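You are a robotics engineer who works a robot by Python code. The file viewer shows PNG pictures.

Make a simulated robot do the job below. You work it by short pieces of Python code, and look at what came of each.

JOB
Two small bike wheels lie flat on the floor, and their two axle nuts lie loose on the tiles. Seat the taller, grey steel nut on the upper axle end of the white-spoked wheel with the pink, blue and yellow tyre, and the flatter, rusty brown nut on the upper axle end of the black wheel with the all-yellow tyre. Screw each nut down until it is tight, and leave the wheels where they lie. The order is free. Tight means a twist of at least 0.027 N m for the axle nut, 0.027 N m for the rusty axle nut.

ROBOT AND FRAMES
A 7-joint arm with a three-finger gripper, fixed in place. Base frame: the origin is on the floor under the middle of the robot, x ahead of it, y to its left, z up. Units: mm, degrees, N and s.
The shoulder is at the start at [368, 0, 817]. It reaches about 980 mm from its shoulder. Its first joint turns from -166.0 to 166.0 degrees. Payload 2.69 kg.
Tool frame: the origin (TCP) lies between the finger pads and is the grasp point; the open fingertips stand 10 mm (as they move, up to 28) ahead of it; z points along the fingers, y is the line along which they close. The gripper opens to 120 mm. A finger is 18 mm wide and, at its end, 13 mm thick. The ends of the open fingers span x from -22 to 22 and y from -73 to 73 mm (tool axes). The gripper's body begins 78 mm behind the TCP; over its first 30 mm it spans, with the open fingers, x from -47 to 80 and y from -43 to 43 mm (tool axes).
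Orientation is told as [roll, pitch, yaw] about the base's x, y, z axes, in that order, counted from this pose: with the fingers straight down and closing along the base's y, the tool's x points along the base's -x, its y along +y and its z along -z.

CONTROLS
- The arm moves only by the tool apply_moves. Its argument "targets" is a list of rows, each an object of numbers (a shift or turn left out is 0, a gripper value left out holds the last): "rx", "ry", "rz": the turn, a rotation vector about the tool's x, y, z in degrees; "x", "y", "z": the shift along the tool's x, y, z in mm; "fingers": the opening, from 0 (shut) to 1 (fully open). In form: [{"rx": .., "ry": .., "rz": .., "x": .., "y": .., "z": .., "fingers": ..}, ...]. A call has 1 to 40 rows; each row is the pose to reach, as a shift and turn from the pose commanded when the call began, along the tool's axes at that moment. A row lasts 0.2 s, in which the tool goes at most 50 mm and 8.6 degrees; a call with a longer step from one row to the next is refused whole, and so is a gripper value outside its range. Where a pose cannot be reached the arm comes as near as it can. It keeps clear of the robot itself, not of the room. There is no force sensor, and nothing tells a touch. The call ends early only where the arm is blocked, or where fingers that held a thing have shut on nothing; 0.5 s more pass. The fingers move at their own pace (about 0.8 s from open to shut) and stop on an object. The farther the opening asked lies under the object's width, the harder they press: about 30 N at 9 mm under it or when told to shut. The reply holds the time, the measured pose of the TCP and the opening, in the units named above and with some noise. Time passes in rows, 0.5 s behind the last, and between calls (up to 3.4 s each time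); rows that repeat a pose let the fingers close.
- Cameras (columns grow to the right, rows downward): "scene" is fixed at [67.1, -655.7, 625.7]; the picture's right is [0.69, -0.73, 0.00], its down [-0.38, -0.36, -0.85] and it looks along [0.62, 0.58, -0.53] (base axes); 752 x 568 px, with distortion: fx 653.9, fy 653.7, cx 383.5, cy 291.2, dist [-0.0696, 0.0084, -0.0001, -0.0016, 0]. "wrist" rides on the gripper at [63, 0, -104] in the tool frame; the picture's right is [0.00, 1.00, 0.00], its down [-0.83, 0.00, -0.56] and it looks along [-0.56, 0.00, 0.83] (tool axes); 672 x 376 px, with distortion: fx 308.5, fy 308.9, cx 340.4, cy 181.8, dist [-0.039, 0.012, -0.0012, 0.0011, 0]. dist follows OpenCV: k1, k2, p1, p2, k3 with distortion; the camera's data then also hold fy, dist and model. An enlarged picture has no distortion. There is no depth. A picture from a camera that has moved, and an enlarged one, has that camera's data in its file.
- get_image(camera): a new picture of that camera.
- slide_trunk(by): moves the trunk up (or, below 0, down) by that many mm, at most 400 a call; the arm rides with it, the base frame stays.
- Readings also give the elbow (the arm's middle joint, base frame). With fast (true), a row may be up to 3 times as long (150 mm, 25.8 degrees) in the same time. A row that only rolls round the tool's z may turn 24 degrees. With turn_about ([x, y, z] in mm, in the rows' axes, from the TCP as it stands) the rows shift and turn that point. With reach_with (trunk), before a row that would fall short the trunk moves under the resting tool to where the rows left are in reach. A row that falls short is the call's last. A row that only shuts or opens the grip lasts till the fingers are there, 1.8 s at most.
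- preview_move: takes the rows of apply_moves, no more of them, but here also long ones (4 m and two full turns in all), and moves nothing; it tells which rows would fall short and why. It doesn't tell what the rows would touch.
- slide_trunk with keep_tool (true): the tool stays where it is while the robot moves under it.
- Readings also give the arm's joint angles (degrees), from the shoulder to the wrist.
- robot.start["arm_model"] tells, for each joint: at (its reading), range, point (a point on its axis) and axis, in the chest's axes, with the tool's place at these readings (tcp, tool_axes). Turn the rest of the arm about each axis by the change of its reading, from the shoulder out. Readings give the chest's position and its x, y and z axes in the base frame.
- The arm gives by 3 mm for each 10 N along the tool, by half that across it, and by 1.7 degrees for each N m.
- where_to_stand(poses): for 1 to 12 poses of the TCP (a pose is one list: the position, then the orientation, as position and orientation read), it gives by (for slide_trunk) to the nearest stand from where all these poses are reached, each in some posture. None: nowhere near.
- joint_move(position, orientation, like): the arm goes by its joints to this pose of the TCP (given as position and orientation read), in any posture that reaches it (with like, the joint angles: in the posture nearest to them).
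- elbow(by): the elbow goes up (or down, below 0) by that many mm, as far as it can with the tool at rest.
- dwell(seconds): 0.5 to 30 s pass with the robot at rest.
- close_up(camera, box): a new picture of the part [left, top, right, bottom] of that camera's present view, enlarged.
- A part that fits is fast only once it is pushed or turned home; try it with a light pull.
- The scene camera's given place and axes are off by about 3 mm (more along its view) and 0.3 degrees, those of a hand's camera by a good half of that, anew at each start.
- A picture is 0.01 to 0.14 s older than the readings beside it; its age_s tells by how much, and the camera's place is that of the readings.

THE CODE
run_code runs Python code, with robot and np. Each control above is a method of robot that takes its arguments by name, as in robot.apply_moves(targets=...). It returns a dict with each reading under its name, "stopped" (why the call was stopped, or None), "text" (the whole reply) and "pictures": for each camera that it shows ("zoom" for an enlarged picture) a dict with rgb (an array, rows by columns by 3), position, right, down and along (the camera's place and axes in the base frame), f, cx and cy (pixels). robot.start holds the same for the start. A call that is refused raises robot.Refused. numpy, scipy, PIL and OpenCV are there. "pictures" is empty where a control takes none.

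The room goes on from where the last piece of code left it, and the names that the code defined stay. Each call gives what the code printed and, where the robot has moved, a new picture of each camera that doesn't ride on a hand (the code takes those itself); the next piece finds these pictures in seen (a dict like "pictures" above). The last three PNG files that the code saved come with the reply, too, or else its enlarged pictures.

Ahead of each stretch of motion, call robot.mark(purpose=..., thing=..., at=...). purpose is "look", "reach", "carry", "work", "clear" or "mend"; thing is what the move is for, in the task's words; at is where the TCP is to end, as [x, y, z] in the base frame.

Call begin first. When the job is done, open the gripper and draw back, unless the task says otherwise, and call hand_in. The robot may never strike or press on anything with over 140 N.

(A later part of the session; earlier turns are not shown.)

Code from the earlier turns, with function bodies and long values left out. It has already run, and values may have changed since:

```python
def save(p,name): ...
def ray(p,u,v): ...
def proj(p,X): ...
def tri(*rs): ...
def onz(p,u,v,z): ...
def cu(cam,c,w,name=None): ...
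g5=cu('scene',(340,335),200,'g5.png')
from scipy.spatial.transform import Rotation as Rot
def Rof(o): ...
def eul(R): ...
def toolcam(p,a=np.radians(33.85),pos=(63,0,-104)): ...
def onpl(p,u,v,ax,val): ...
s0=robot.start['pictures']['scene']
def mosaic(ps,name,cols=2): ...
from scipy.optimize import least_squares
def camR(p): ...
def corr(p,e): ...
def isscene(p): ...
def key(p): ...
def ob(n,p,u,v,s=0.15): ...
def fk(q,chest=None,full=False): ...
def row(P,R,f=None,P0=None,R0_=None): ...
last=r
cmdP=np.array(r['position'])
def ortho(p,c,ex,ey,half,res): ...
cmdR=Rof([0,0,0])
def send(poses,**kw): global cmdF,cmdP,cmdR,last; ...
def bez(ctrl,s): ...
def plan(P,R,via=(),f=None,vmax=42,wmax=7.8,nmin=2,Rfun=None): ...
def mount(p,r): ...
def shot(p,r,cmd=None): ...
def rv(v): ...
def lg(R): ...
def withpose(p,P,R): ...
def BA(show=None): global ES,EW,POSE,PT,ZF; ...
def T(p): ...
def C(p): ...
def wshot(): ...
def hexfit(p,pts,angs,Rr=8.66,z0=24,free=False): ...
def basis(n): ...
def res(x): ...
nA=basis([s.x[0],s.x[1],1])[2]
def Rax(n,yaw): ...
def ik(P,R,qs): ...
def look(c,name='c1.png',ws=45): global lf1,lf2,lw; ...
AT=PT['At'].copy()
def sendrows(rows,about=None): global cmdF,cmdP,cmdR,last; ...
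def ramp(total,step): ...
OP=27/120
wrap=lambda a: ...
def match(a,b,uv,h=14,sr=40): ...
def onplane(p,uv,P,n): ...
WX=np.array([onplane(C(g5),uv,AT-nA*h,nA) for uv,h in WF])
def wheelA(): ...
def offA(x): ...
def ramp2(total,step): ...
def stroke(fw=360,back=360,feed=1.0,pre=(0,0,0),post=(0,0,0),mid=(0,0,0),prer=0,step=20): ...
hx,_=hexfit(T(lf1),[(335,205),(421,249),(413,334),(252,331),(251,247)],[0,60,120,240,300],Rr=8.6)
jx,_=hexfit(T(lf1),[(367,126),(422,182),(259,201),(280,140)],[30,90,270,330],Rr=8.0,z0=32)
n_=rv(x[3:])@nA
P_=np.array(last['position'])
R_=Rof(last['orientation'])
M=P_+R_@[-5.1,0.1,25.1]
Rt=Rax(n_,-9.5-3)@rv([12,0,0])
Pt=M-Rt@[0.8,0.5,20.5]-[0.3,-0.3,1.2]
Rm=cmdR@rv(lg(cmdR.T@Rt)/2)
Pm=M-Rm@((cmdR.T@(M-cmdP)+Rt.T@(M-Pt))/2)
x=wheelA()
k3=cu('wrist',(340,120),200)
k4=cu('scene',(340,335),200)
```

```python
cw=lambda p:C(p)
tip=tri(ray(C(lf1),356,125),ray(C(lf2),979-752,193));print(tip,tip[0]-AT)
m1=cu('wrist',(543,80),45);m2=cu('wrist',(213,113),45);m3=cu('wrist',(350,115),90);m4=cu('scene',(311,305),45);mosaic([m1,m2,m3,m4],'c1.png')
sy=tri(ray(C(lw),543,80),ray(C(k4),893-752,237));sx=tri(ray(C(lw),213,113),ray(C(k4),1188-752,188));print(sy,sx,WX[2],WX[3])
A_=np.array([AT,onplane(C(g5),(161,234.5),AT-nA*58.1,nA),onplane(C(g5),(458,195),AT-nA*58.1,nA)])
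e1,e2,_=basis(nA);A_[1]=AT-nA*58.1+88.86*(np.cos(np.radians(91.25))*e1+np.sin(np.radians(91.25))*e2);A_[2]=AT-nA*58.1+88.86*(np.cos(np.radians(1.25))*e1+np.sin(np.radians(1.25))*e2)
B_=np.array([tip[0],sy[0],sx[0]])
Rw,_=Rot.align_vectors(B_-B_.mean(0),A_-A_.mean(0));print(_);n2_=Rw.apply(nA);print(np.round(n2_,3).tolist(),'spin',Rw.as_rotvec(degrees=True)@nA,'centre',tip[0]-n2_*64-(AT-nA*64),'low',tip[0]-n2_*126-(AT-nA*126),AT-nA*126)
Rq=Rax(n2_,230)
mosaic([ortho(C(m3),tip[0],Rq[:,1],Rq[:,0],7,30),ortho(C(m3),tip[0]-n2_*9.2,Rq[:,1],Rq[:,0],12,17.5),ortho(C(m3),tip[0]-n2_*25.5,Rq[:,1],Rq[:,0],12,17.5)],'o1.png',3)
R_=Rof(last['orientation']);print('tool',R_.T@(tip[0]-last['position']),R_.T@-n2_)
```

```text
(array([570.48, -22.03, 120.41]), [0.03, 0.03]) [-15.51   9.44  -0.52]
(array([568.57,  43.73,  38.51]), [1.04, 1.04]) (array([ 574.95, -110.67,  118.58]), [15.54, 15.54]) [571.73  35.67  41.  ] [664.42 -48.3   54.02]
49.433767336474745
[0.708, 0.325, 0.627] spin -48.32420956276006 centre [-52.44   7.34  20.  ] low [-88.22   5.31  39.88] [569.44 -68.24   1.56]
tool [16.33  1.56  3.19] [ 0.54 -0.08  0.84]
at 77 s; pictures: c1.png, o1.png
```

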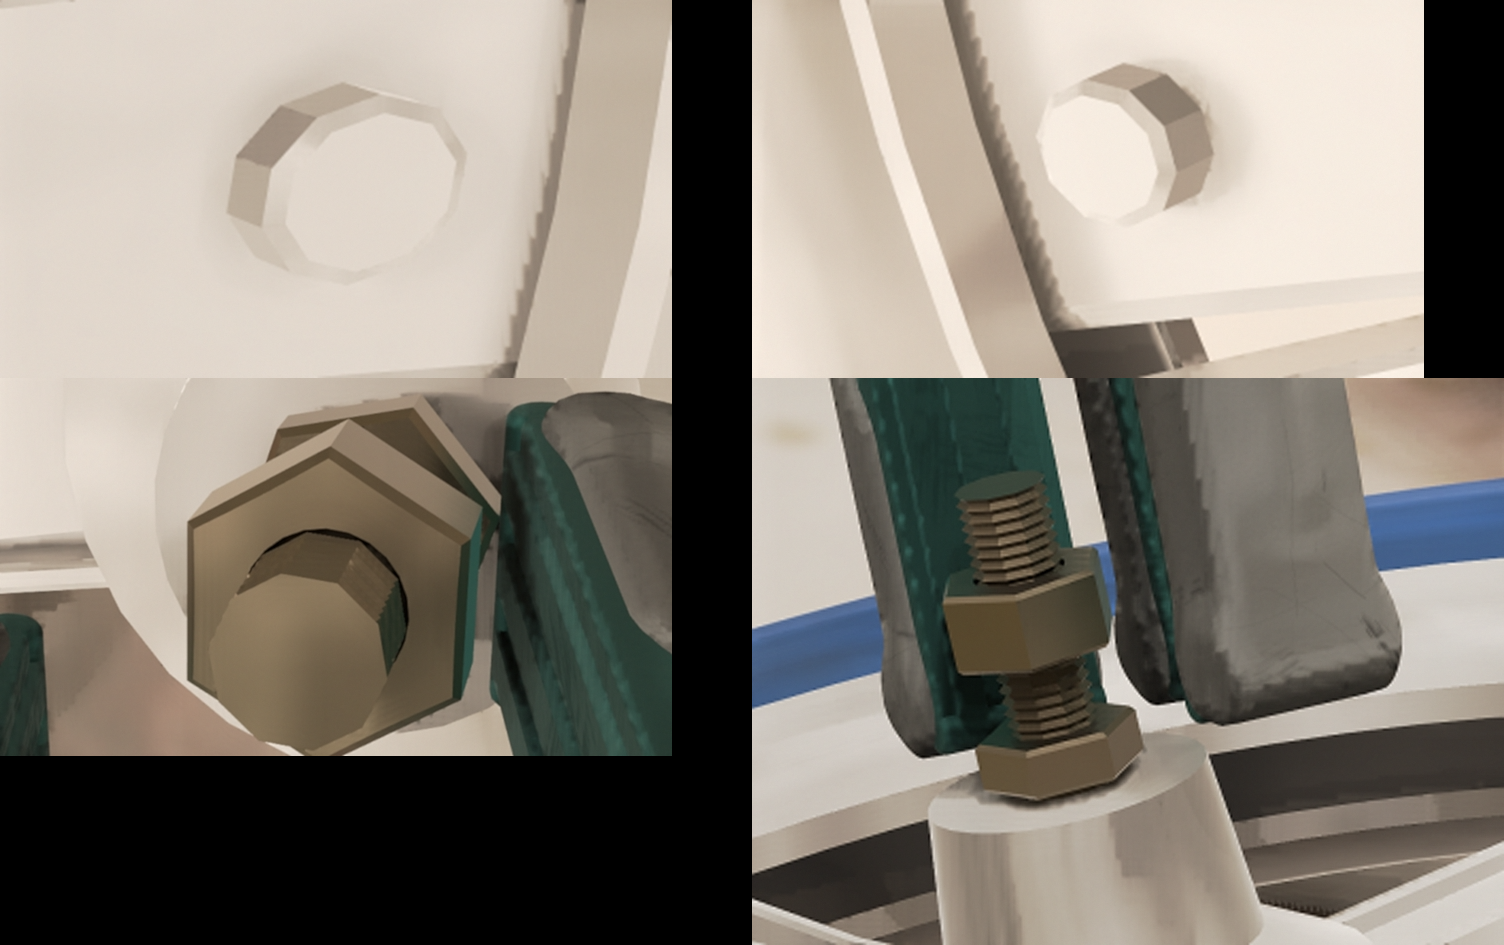

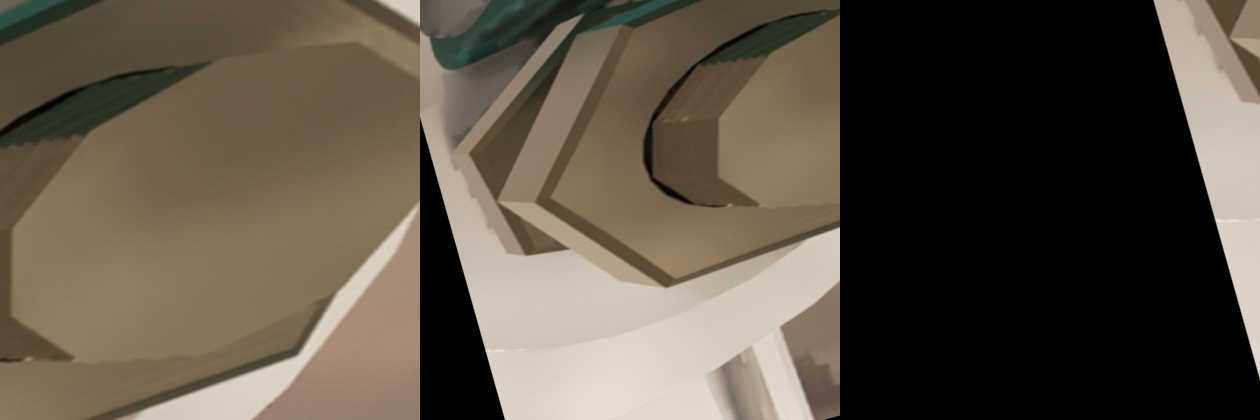

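```python
def stud(a): a=np.radians(a+1.25);return -nA*58.1+88.86*(np.cos(a)*e1+np.sin(a)*e2)
oo=[(lf1,(356,125),np.zeros(3)),(lf2,(227,193),np.zeros(3)),(m1,(370,190),stud(90)),(m2,(1100-752,154),stud(270)),(k4,(141,237),stud(90)),(k4,(436,188),stud(0))]
def res(x): return np.concatenate([(proj(C(p),AT+x[:3]+rv(x[3:])@X)[0]-uv)/p['f']*np.linalg.norm(p['position']-AT) for p,uv,X in oo])
s=least_squares(res,np.zeros(6));xw=s.x;print(xw,s.fun)
n2_=rv(xw[3:])@nA;tp=AT+xw[:3];print(np.round(n2_,3).tolist(),'spin',xw[3:]@nA,'centre',tp-n2_*64-(AT-nA*64),'low',tp-n2_*126-(AT-nA*126))
Rq=Rax(n2_,230);tp=tip[0]
mosaic([ortho(C(m3),tp,Rq[:,1],Rq[:,0],7,30),ortho(C(m3),tp-n2_*9.2,Rq[:,1],Rq[:,0],12,17.5),ortho(C(m3),tp-n2_*25.5,Rq[:,1],Rq[:,0],12,17.5)],'o1.png',3)
print('tool',R_.T@(tp-last['position']),R_.T@-n2_)
```

```text
[-15.79   9.6    0.24  -1.79  -5.07  -3.96] [-0.29 -0.07 -0.39 -0.58 -0.04 -0.6   0.7   0.06  1.09 -0.07 -0.27  0.24]
[0.068, 0.315, 0.947] spin -5.469957381737 centre [-11.76   8.14   0.28] low [-7.86  6.73  0.32]
tool [16.33  1.56  3.19] [-0.12  0.18  0.98]
at 77 s; pictures: o1.png
```

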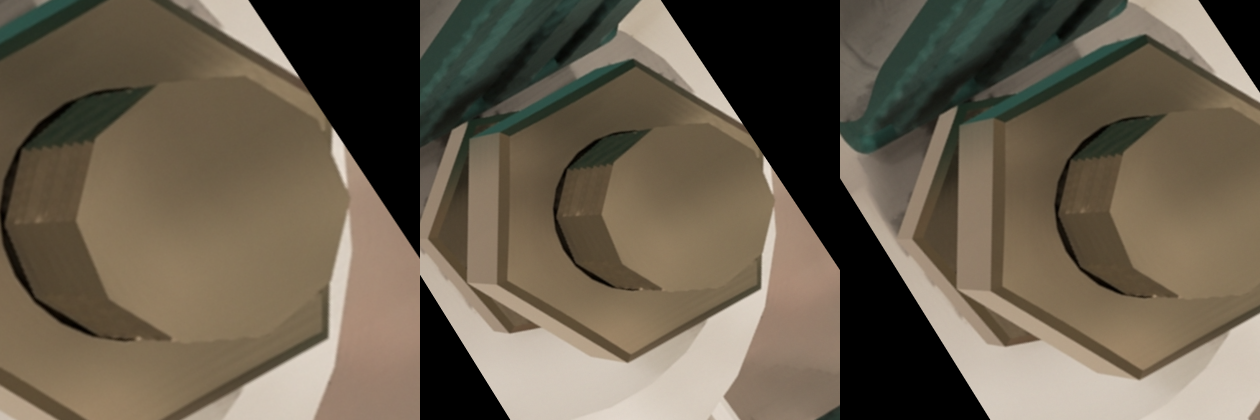

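```python
M=tp-n2_*(8.8+9)
Rt=Rax(n2_,-13)@rv([12,0,0]);print(Rt.T@-n2_,lg(cmdR.T@Rt))
bias=np.array(last['position'])-cmdP
Pt=M-Rt@[0.8,0.5,18.6]-bias
robot.mark(purpose='work',thing='grey steel axle nut',at=[float(v) for v in Pt])
r=send(plan(Pt,Rt,vmax=8))
def look2():
    global lw,lf1,lf2
    lw=wshot();lf1=cu('wrist',(341,145),130);lf2=cu('scene',(311,305),45);mosaic([lf1,lf2],'c1.png')
look2()
```

```text
[-0.    0.21  0.98] [ 1.66 -6.34  3.01]
t 78.6 cmd [571.68 -17.96 118.48] [-30.78  -0.23 -12.96] | meas [572.7, -19.5, 120.5] [-30.8, -0.2, -13.0] w 26.8 q [-38.8, 94.6, -11.0, 116.5, 49.6, -10.8, 3.2]
at 79 s; pictures: scene, c1.png
```

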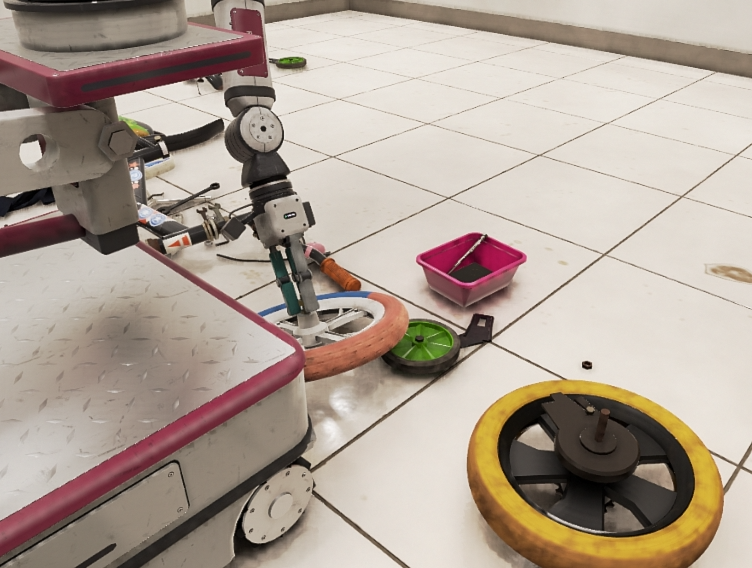

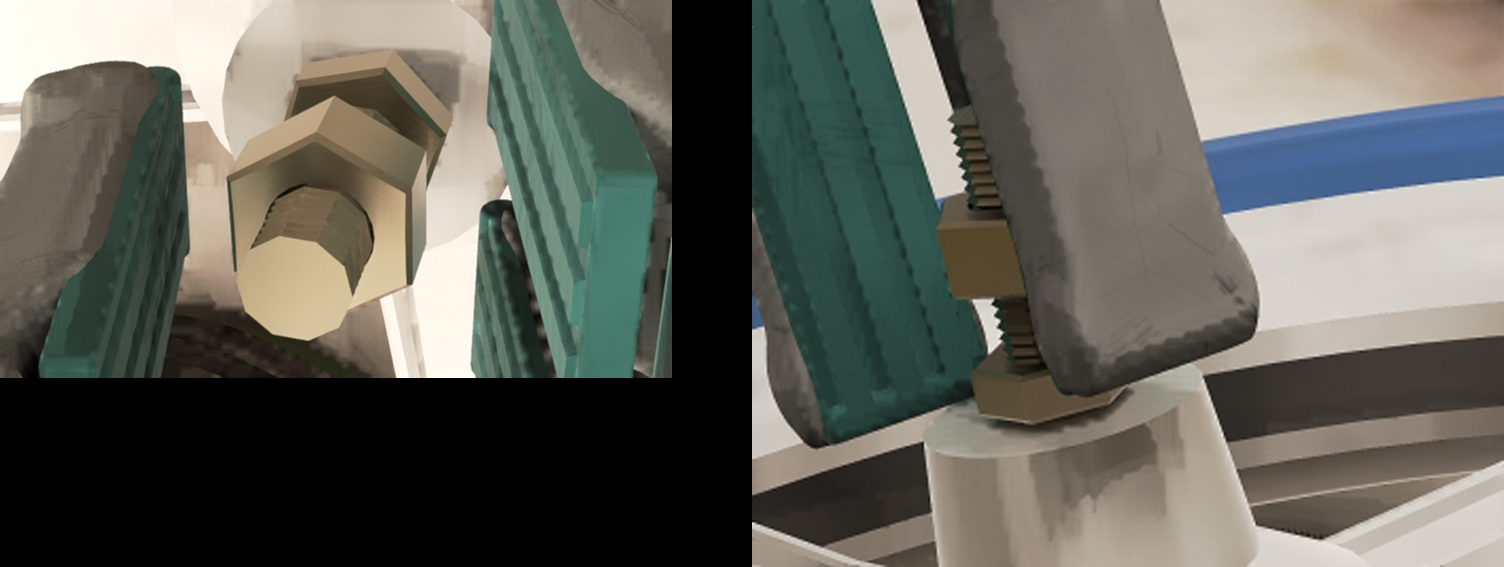

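```python
def hp(Rr,a,z): a=np.radians(a);return np.array([Rr*np.cos(a),Rr*np.sin(a),z])
P_=np.array(last['position']);R_=Rof(last['orientation'])
def fitax(wobs,sobs,tipobs,w):
    def X(x,k):
        kind,a=k
        L={'n':lambda:hp(8.6,a,9.2),'nb':lambda:hp(8.6,a,16.5),'j':lambda:hp(8.0,a+x[9],25.5),'jb':lambda:hp(8.0,a+x[9],29.7),'t':lambda:np.zeros(3)}[kind]()
        return x[:3]+rv([x[3],x[4],0])@rv([0,0,x[5]])@L
    def res(x):
        r=[(proj(T(lf1),X(x,k))[0]-uv)/1.5 for k,uv in wobs]
        r+=[(proj(C(lf2),P_+x[6:9]+R_@X(x,k))[0]-uv)/1.5 for k,uv in sobs]
        r+=[(proj(C(lf2),P_+x[6:9]+R_@[21.7,w/2,26.2])[0]-tipobs)/2.5,x[6:9]/.7]
        return np.concatenate(r)
    s=least_squares(res,[0,-3,1,-12,0,0,0,0,0,18]);x=s.x
    print('tip',x[:3],'tilt',x[3:5],'theta',x[5],'phase',x[9],'handerr',x[6:9],'res',np.abs(s.fun).max())
    for k in [('n',300),('n',240),('nb',60),('nb',120),('j',60),('jb',60),('j',240)]: print(k,X(x,k))
    return x
xa=fitax([(('t',0),(295,289)),(('n',0),(319,133)),(('n',60),(412,190)),(('n',120),(412,285)),(('n',300),(227,179)),(('nb',0),(335,96)),(('nb',60),(425,152)),(('j',0),(385,68)),(('j',60),(445,135)),(('j',300),(299,82)),(('jb',0),(393,50))],
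  [(('n',0),(937-752,227)),(('nb',0),(953-752,296)),(('j',0),(971-752,375))],(830-752,445),26.8)
```

```text
tip [ 2.49 -2.96 -0.32] tilt [-11.46  -0.69] theta -1.7435214987301797 phase 18.259358695084316 handerr [-0.58 -0.73 -1.18] res 4.0588633907059375
('n', 300) [ 6.44 -8.55 10.25]
('n', 240) [-2.15 -8.3  10.1 ]
('nb', 60) [ 6.82  7.49 14.45]
('nb', 120) [-1.77  7.74 14.3 ]
('j', 60) [ 4.06  9.74 23.15]
('jb', 60) [ 4.01 10.57 27.26]
('j', 240) [ 0.31 -5.52 26.19]
at 79 s; pictures: none, as the robot has not moved
```

```python
P1=cmdP+cmdR@[-2.8,0.8,-0.4]
r=send([(P1,cmdR,None),(P1,cmdR,20/120),(P1,cmdR,0.0)])
look2()
```

```text
t 84.3 cmd [574.61 -17.72 118.43] [-30.78  -0.23 -12.96] | meas [574.3, -21.3, 120.1] [-30.2, 0.2, -13.2] w 16.1 q [-37.8, 94.3, -10.8, 116.5, 48.9, -10.8, 2.9]
at 84 s; pictures: scene, c1.png
```

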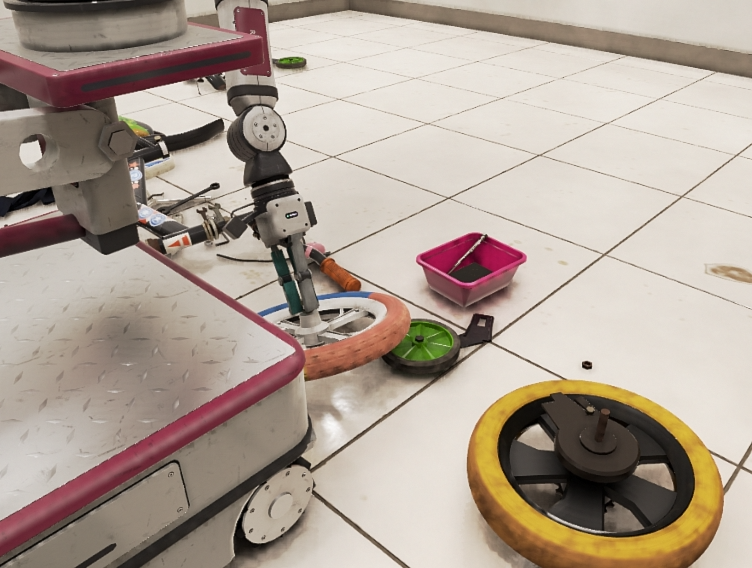

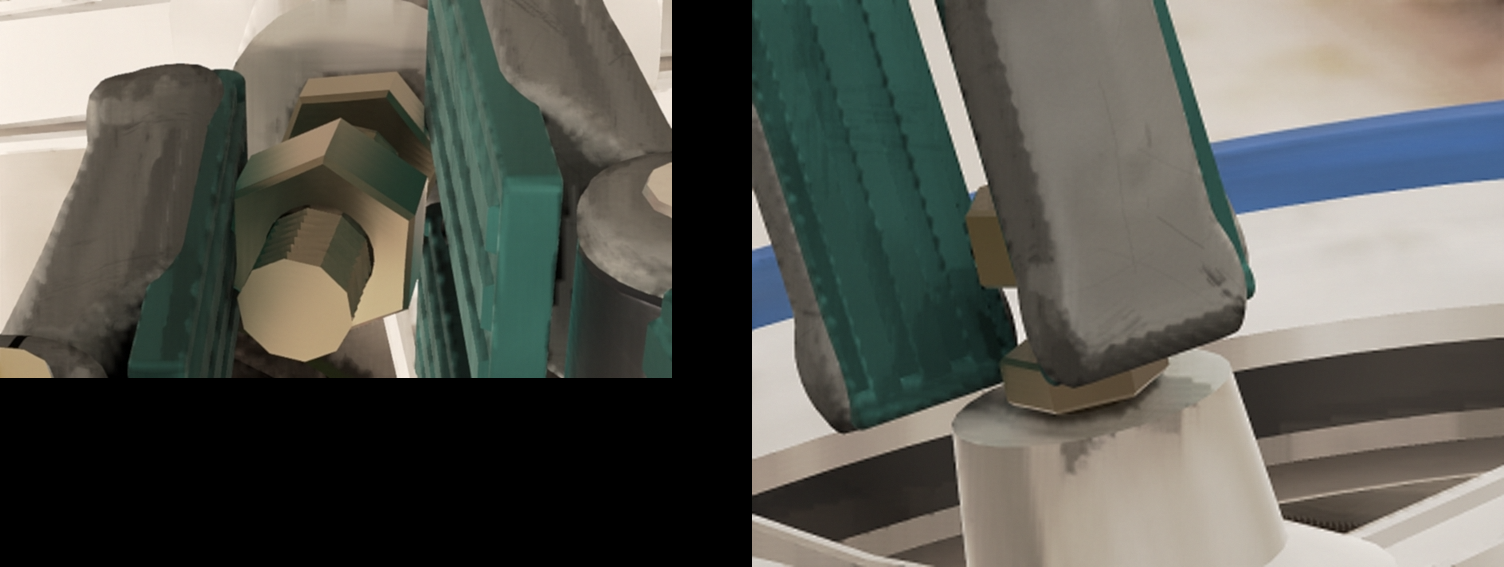

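```python
P_=np.array(last['position']);R_=Rof(last['orientation'])
xa=fitax([(('t',0),(296,310)),(('n',0),(325,155)),(('n',60),(415,217)),(('n',120),(410,309)),(('n',300),(234,194)),(('nb',0),(341,118)),(('nb',60),(428,178)),(('j',0),(389,90)),(('j',300),(301,96)),(('jb',0),(396,72))],
  [(('n',0),(965-752,218)),(('nb',0),(982-752,285)),(('j',0),(1001-752,361))],(858-752,430),16.1)
q1=cu('wrist',(352,135),70);q2=cu('wrist',(340,150),110);mosaic([q1,q2],'c2.png')
```

```text
tip [ 0.45 -2.83  0.09] tilt [-10.9   -0.67] theta 2.0942232940288306 phase 18.702095197750776 handerr [-0.93  0.53 -0.19] res 2.6706558413002313
('n', 300) [ 4.9  -8.24 10.55]
('n', 240) [-3.69 -8.56 10.51]
('nb', 60) [ 4.29  7.75 14.9 ]
('nb', 120) [-4.3   7.44 14.86]
('j', 60) [ 1.44  9.74 23.65]
('jb', 60) [ 1.39 10.54 27.77]
('j', 240) [-1.13 -5.77 26.61]
at 86 s; pictures: c2.png
```

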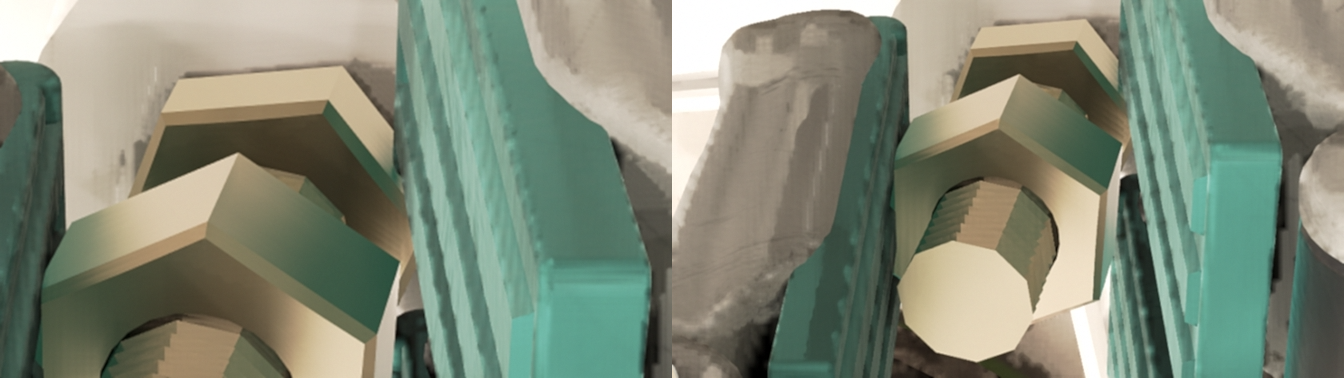

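```python
robot.mark(purpose='mend',thing='grey steel axle nut',at=[float(v) for v in cmdP+cmdR@[-4.5,0,0]])
P1=cmdP+cmdR@[-4.5,0,-0.3]
r=send([(cmdP,cmdR,23/120),(P1,cmdR,None)])
look2()
```

```text
t 87.4 cmd [579.03 -18.57 118.7 ] [-30.78  -0.23 -12.96] | meas [578.7, -20.5, 119.1] [-30.5, -0.1, -12.8] w 22.7 q [-38.7, 94.5, -11.7, 115.9, 49.3, -10.1, 2.7]
at 87 s; pictures: scene, c1.png
```

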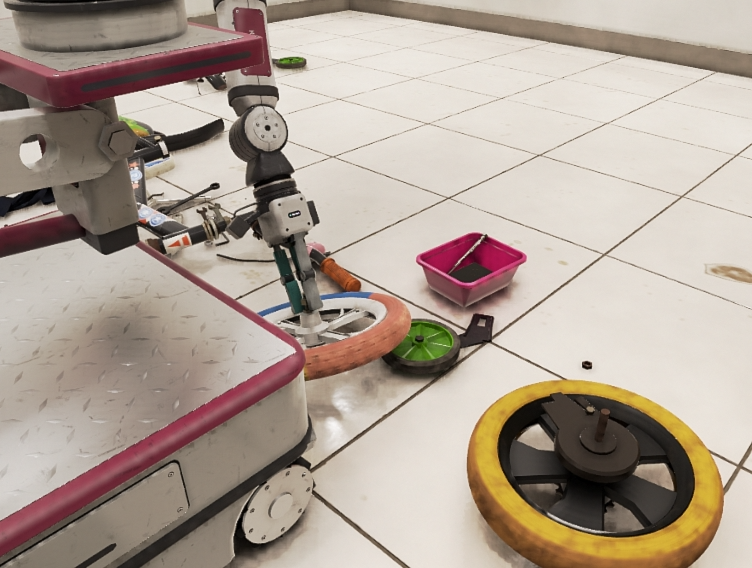

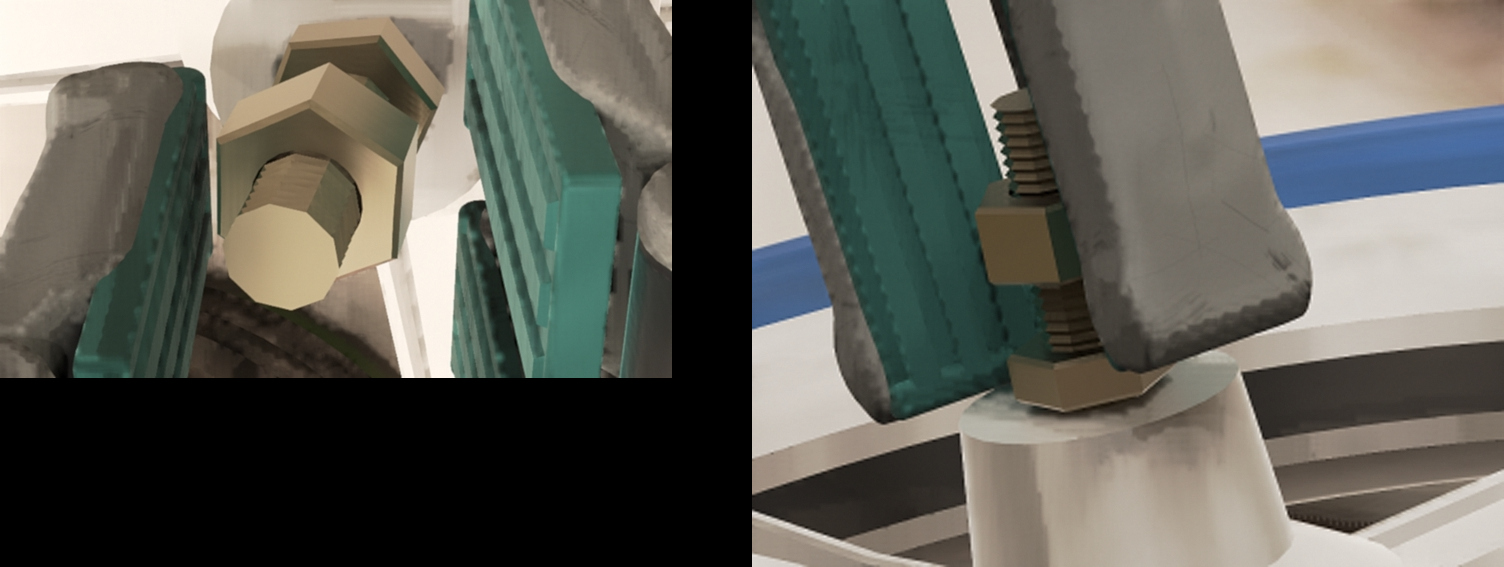

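```python
look2()
```

```text
at 89 s; pictures: c1.png
```

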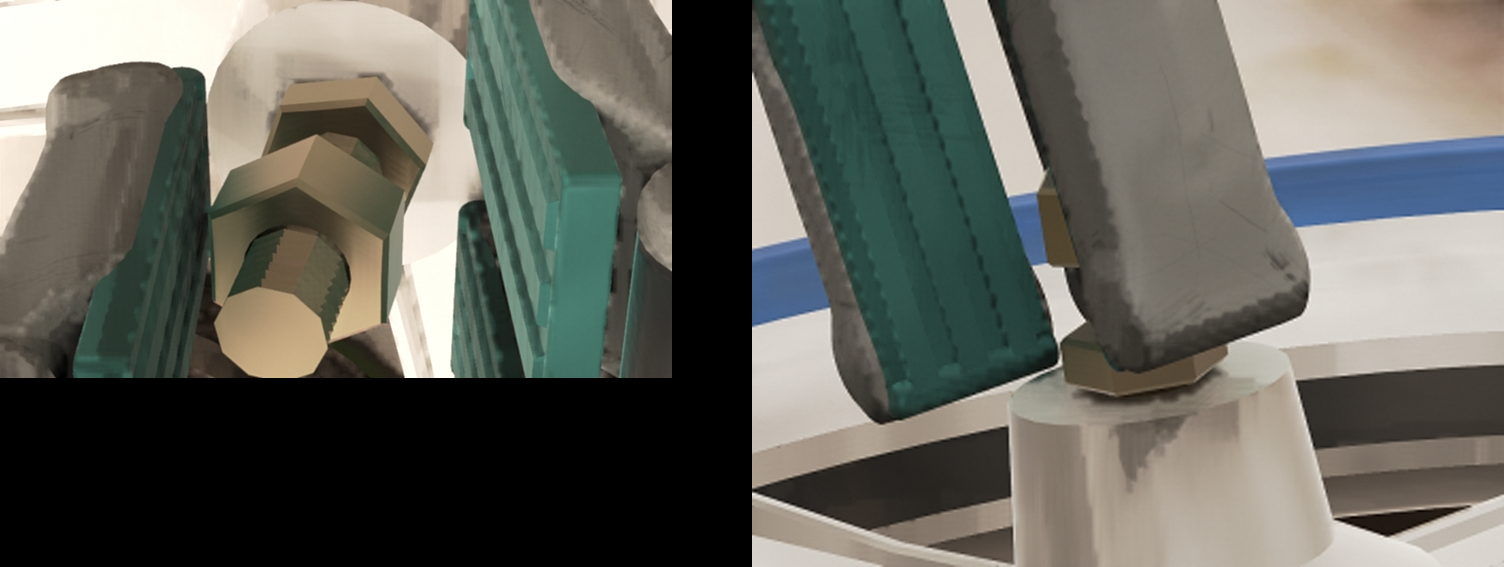

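```python
o1,o2=lf1,lf2
look2()
print(match(o1,lf1,(297,175)),match(o2,lf2,(1117-752,393)))
P_=np.array(last['position']);R_=Rof(last['orientation'])
xa=fitax([(('t',0),(270,333)),(('n',0),(297,175)),(('n',60),(389,236)),(('n',120),(387,323)),(('n',300),(209,214)),(('nb',0),(317,134)),(('nb',60),(405,191)),(('j',0),(367,98)),(('j',60),(425,165)),(('j',300),(279,106)),(('jb',0),(378,77))],
  [(('n',0),(1039-752,196)),(('nb',0),(1051-752,265)),(('j',0),(1062-752,341))],(896-752,420),22.7)
```

```text
(array([298.06, 169.43], dtype=float32), 0.9854112267494202) (array([365.68, 392.96], dtype=float32), 0.9931979179382324)
tip [-1.92 -4.95  0.5 ] tilt [-12.22   3.07] theta 0.5759480916256323 phase 17.965735003226513 handerr [ 0.42 -0.57 -0.15] res 3.497978352838686
('n', 300) [  2.98 -10.26  10.81]
('n', 240) [ -5.6  -10.3   11.29]
('nb', 60) [ 3.14  5.84 14.79]
('nb', 120) [-5.45  5.81 15.27]
('j', 60) [ 0.98  8.1  23.64]
('jb', 60) [ 1.21  8.99 27.74]
('j', 240) [-2.1  -7.2  27.13]
at 90 s; pictures: c1.png
```

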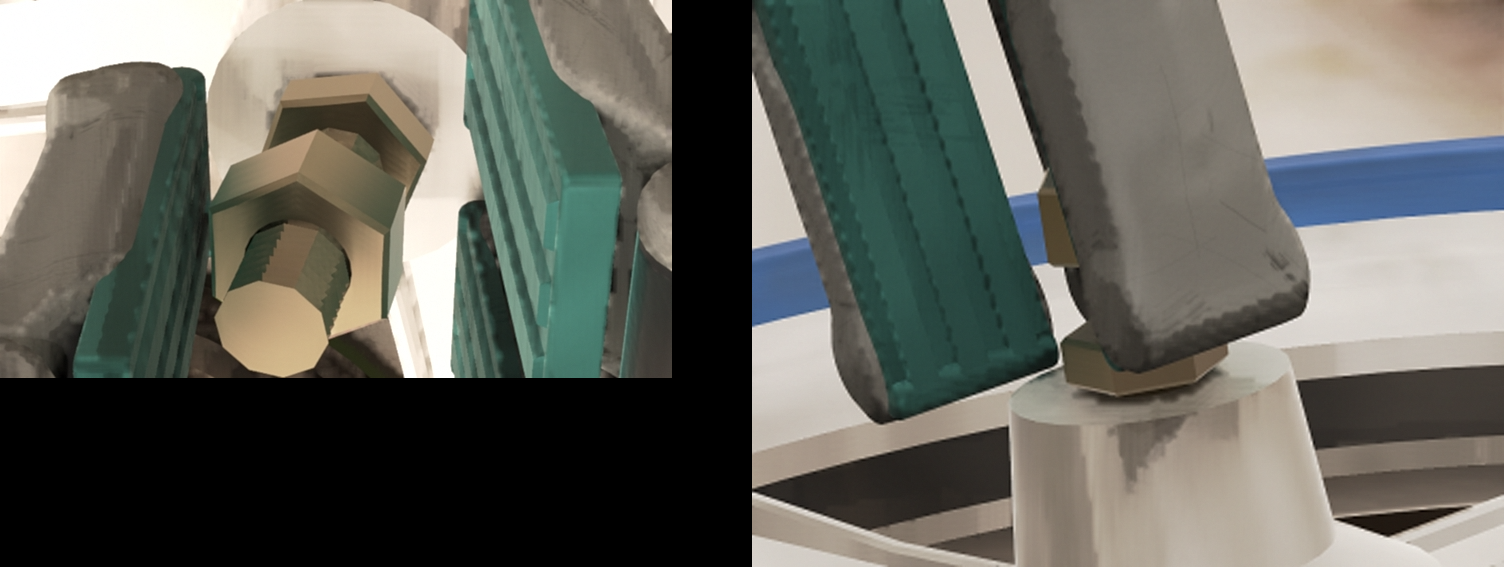

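```python
o1,o2=lf1,lf2
look2();m=match(o2,lf2,(1117-752,393));print(m)
if np.linalg.norm(m[0]-[365,393])<8:
    Ra=rv([xa[3],xa[4],0])@rv([0,0,xa[5]]);Mt=xa[:3]+Ra@[0,0,17.8]+[.4,0,0]
    dR=Ra@rv([0,0,4.5])@rv([11,0,0])
    dP=Mt-dR@[-8.8,0.6,18.3];print(dP,lg(dR))
    robot.mark(purpose='work',thing='grey steel axle nut',at=[float(v) for v in cmdP+cmdR@dP])
    r=send(plan(cmdP+cmdR@dP,cmdR@dR,vmax=6))
    look2()
```

```text
(array([364.98, 393.04], dtype=float32), 0.9989110827445984)
[ 6.94 -1.47 -1.  ] [-1.09  4.07  4.68]
t 90.7 cmd [572.09 -17.74 120.29] [-29.73   0.93 -19.05] | meas [571.7, -20.4, 120.8] [-29.6, 0.8, -18.8] w 22.7 q [-35.3, 93.4, -10.7, 116.2, 50.0, -8.3, 3.9]
at 91 s; pictures: scene, c1.png
```

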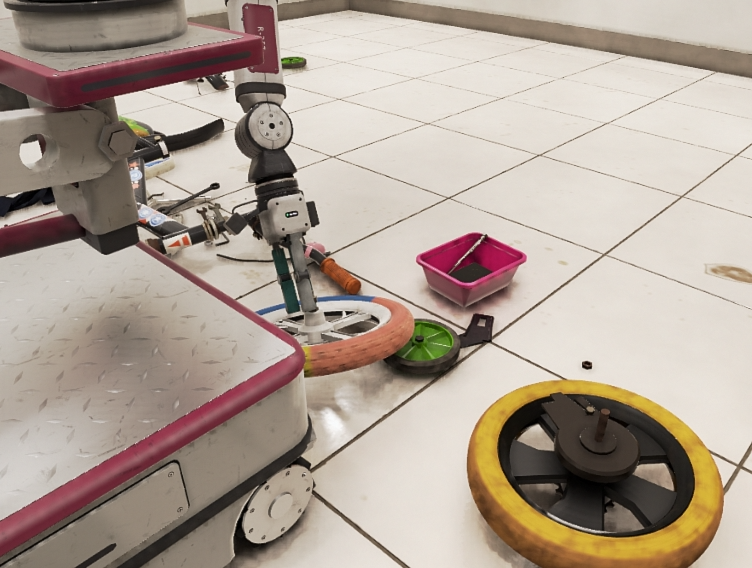

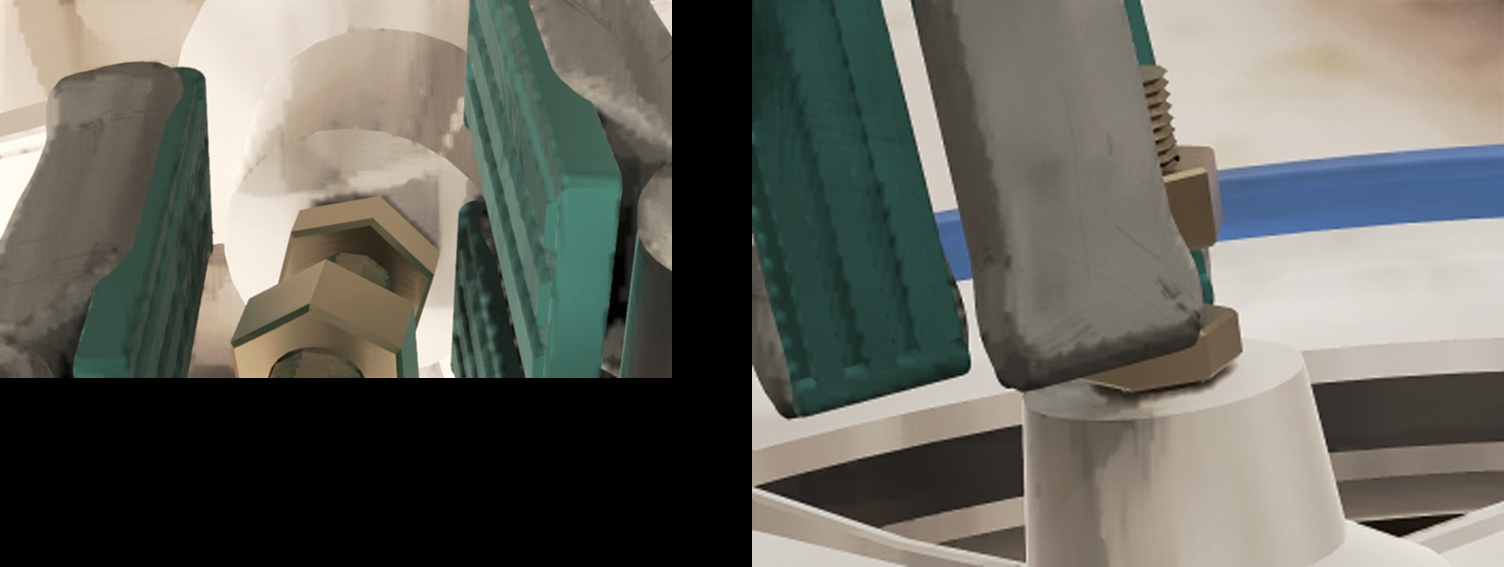

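```python
o1=lf1;look2();m=match(o1,lf1,(372,219));d=m[0]-[372,219];print(m)
jc=onpl(T(lf1),434+d[0],277+d[1],2,24.3);ncn=onpl(T(lf1),232+d[0],341+d[1],2,11.3);print(jc,ncn)
dx=float(np.clip(ncn[0]+5.2,-3,3));dy=(jc[1]+.4+ncn[1])/2
if m[1]>.8 and abs(ncn[0]+5.2)<3.5:
    P1=cmdP+cmdR@[dx,dy,0.3]
    r=send([(P1,cmdR,None),(P1,cmdR,0.0)])
    lw=wshot();lf1=cu('wrist',(341,172),130);lf2=cu('scene',(311,305),45);mosaic([lf1,lf2],'c1.png')
```

```text
(array([371.99, 219.01], dtype=float32), 0.9994717836380005)
[-10.75   9.24  24.3 ] [-9.49 -8.74 11.3 ]
at 91 s; pictures: c1.png
```

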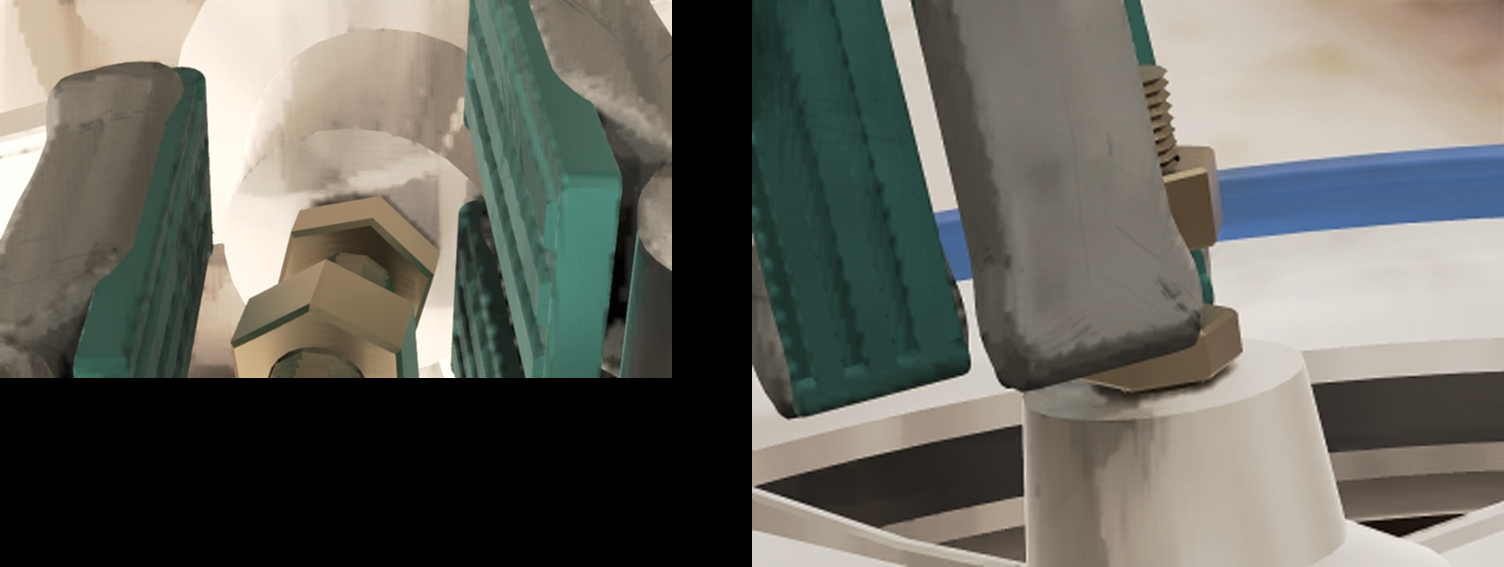

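```python
P1=cmdP+cmdR@[-3.9,dy,0.3]
r=send([(P1,cmdR,None),(P1,cmdR,0.0)])
lw=wshot();lf1=cu('wrist',(341,172),130);lf2=cu('scene',(311,305),45);mosaic([lf1,lf2],'c1.png')
```

```text
t 96.0 cmd [575.84 -18.79 119.74] [-29.73   0.93 -19.05] | meas [574.8, -20.9, 119.9] [-29.2, 0.8, -19.3] w 17.8 q [-34.2, 93.2, -10.7, 115.9, 49.6, -8.3, 3.8]
at 96 s; pictures: scene, c1.png
```

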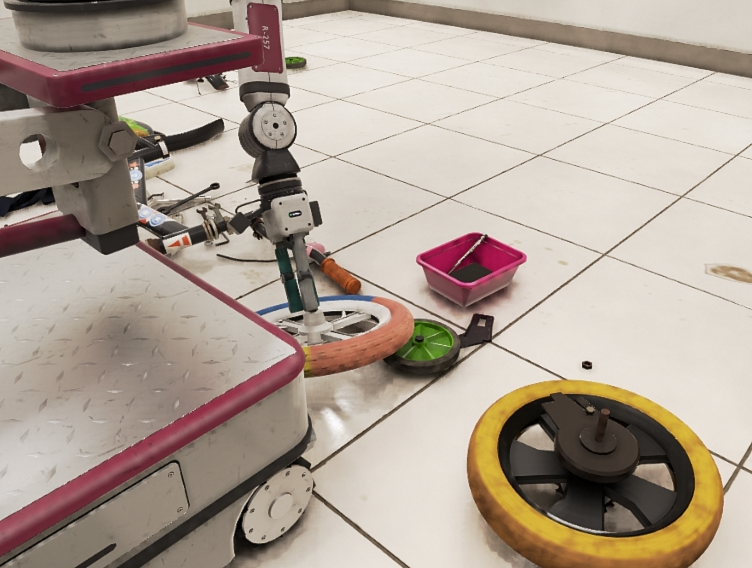

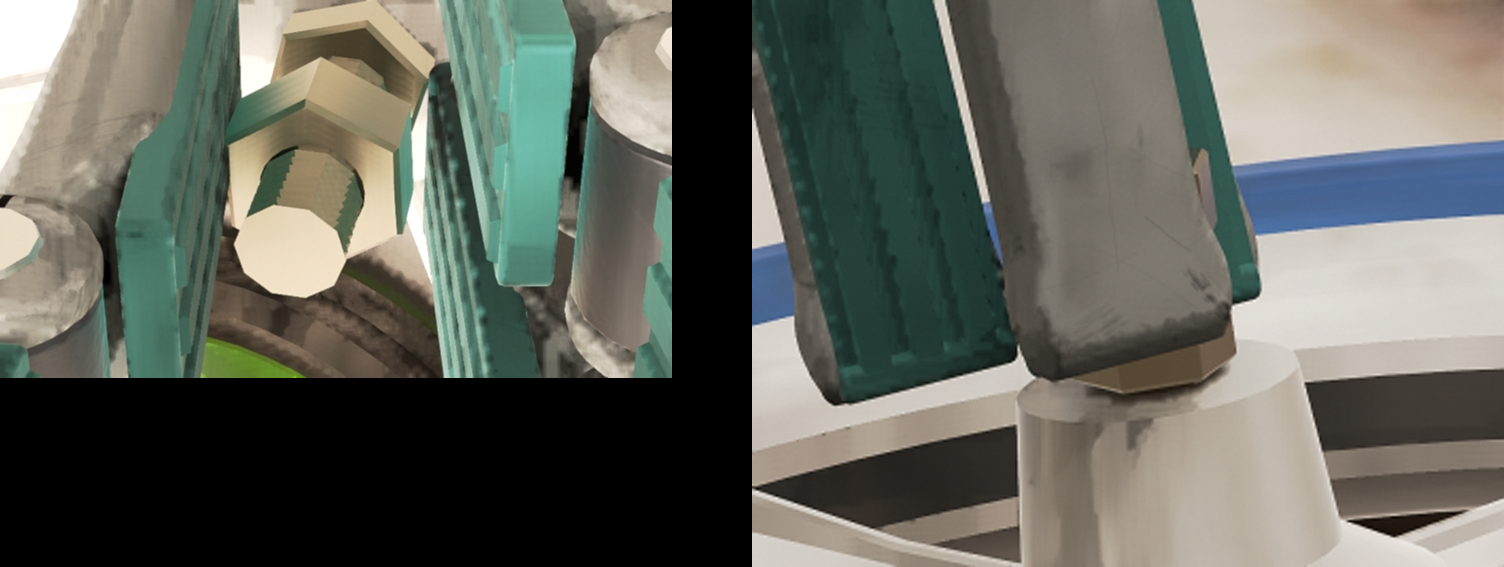

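```python
P_=np.array(last['position']);R_=Rof(last['orientation'])
xa=fitax([(('t',0),(291,252)),(('n',0),(306,99)),(('n',60),(399,149)),(('n',300),(226,143)),(('nb',0),(321,57)),(('nb',60),(413,105)),(('j',0),(366,21)),(('j',60),(429,82)),(('j',300),(284,37)),(('jb',60),(436,61))],
  [(('jb',300),(1127-752,390))],(843-752,403),17.8)
Ra=rv([xa[3],xa[4],0])@rv([0,0,xa[5]])
a_=hp(8.6,300,9.2)
for zz in (25.5,28):
    b_=hp(8.0,60+xa[9],zz);u=(b_-a_)[:2];u/=np.linalg.norm(u);print('lever mm',a_[0]*u[1]-a_[1]*u[0])
print(lg(cmdR.T@R_))
q1=cu('wrist',(355,152),50);q2=cu('wrist',(340,165),110);mosaic([q1,q2],'c2.png')
```

```text
tip [-7.45 -3.32  0.83] tilt [-10.18   0.09] theta -3.847769764959513 phase 16.577775131893844 handerr [-0.17  0.48  0.65] res 2.4126852301004873
('n', 300) [-3.64 -9.29 11.24]
('n', 240) [-12.22  -8.72  11.15]
('nb', 60) [-2.63  6.63 15.8 ]
('nb', 120) [-11.22   7.2   15.71]
('j', 60) [-5.04  8.71 24.57]
('jb', 60) [-5.03  9.45 28.71]
('j', 240) [-9.78 -6.33 27.28]
lever mm 3.0660649530578765
lever mm 3.0660649530578765
[-0.53  0.01  0.28]
at 98 s; pictures: c2.png
```

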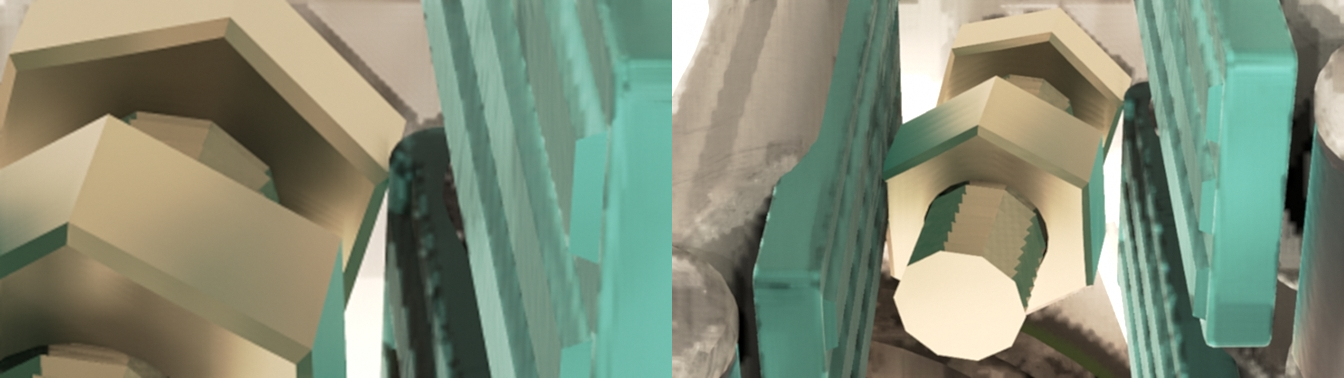

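```python
NB=PT['NB'].copy();BT=PT['Bt'].copy();print(NB,BT)
up=cmdR@Ra@[0,0,-1];up=(up-cmdR[:,2])/2;up/=np.linalg.norm(up)
P0=cmdP.copy();R0c=cmdR.copy()
lift=[(P0,R0c,OP),(P0+up*12,R0c,None),(P0+up*42,R0c,None)]
cmdP=lift[-1][0];path=lift+plan([NB[0]+2.6,NB[1]+2.4,85],Rof([0,0,30]),via=[cmdP+up*110,[NB[0]-20,NB[1]+20,230]],vmax=45);cmdP=P0
pv=robot.preview_move(targets=[row(*p) for p in path]+[row([NB[0]+3,NB[1]+2,28],Rof([0,0,30]))])['text'];print(pv,len(path))
if pv.startswith('every'):
    robot.mark(purpose='clear',thing='grey steel axle nut',at=[float(v) for v in lift[-1][0]])
    r=send(lift)
    robot.mark(purpose='reach',thing='rusty brown axle nut',at=[float(NB[0]),float(NB[1]),29.])
    r=send(path[3:])
    w7=wshot();save(w7,'w.png')
    n1_=cu('wrist',proj(C(w7),NB)[0],60);n2p=cu('scene',proj(C(s0),NB+[0,0,30])[0],80);mosaic([n1_,n2p],'c1.png')
    k4=cu('scene',(340,335),200,'c2.png')
```

```text
[ 849.75 -349.58    6.91] [ 599.84 -478.67  156.59]
every row is in reach 23
t 101.3 cmd [582.18  -2.45 157.91] [-29.73   0.93 -19.05] | meas [582.2, -3.2, 156.4] [-29.5, 1.0, -18.9] w 27.3 q [-38.8, 87.7, -12.8, 119.9, 50.8, -4.2, 4.0]  
t 106.4 cmd [ 852.35 -347.18   85.  ] [ 0.  0. 30.] | meas [854.1, -348.0, 84.7] [0.0, 0.0, 30.0] w 27.3 q [39.2, 100.5, 8.2, 47.3, -14.8, 32.8, -58.3]
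at 106 s; pictures: scene, w.png, c1.png, c2.png
```

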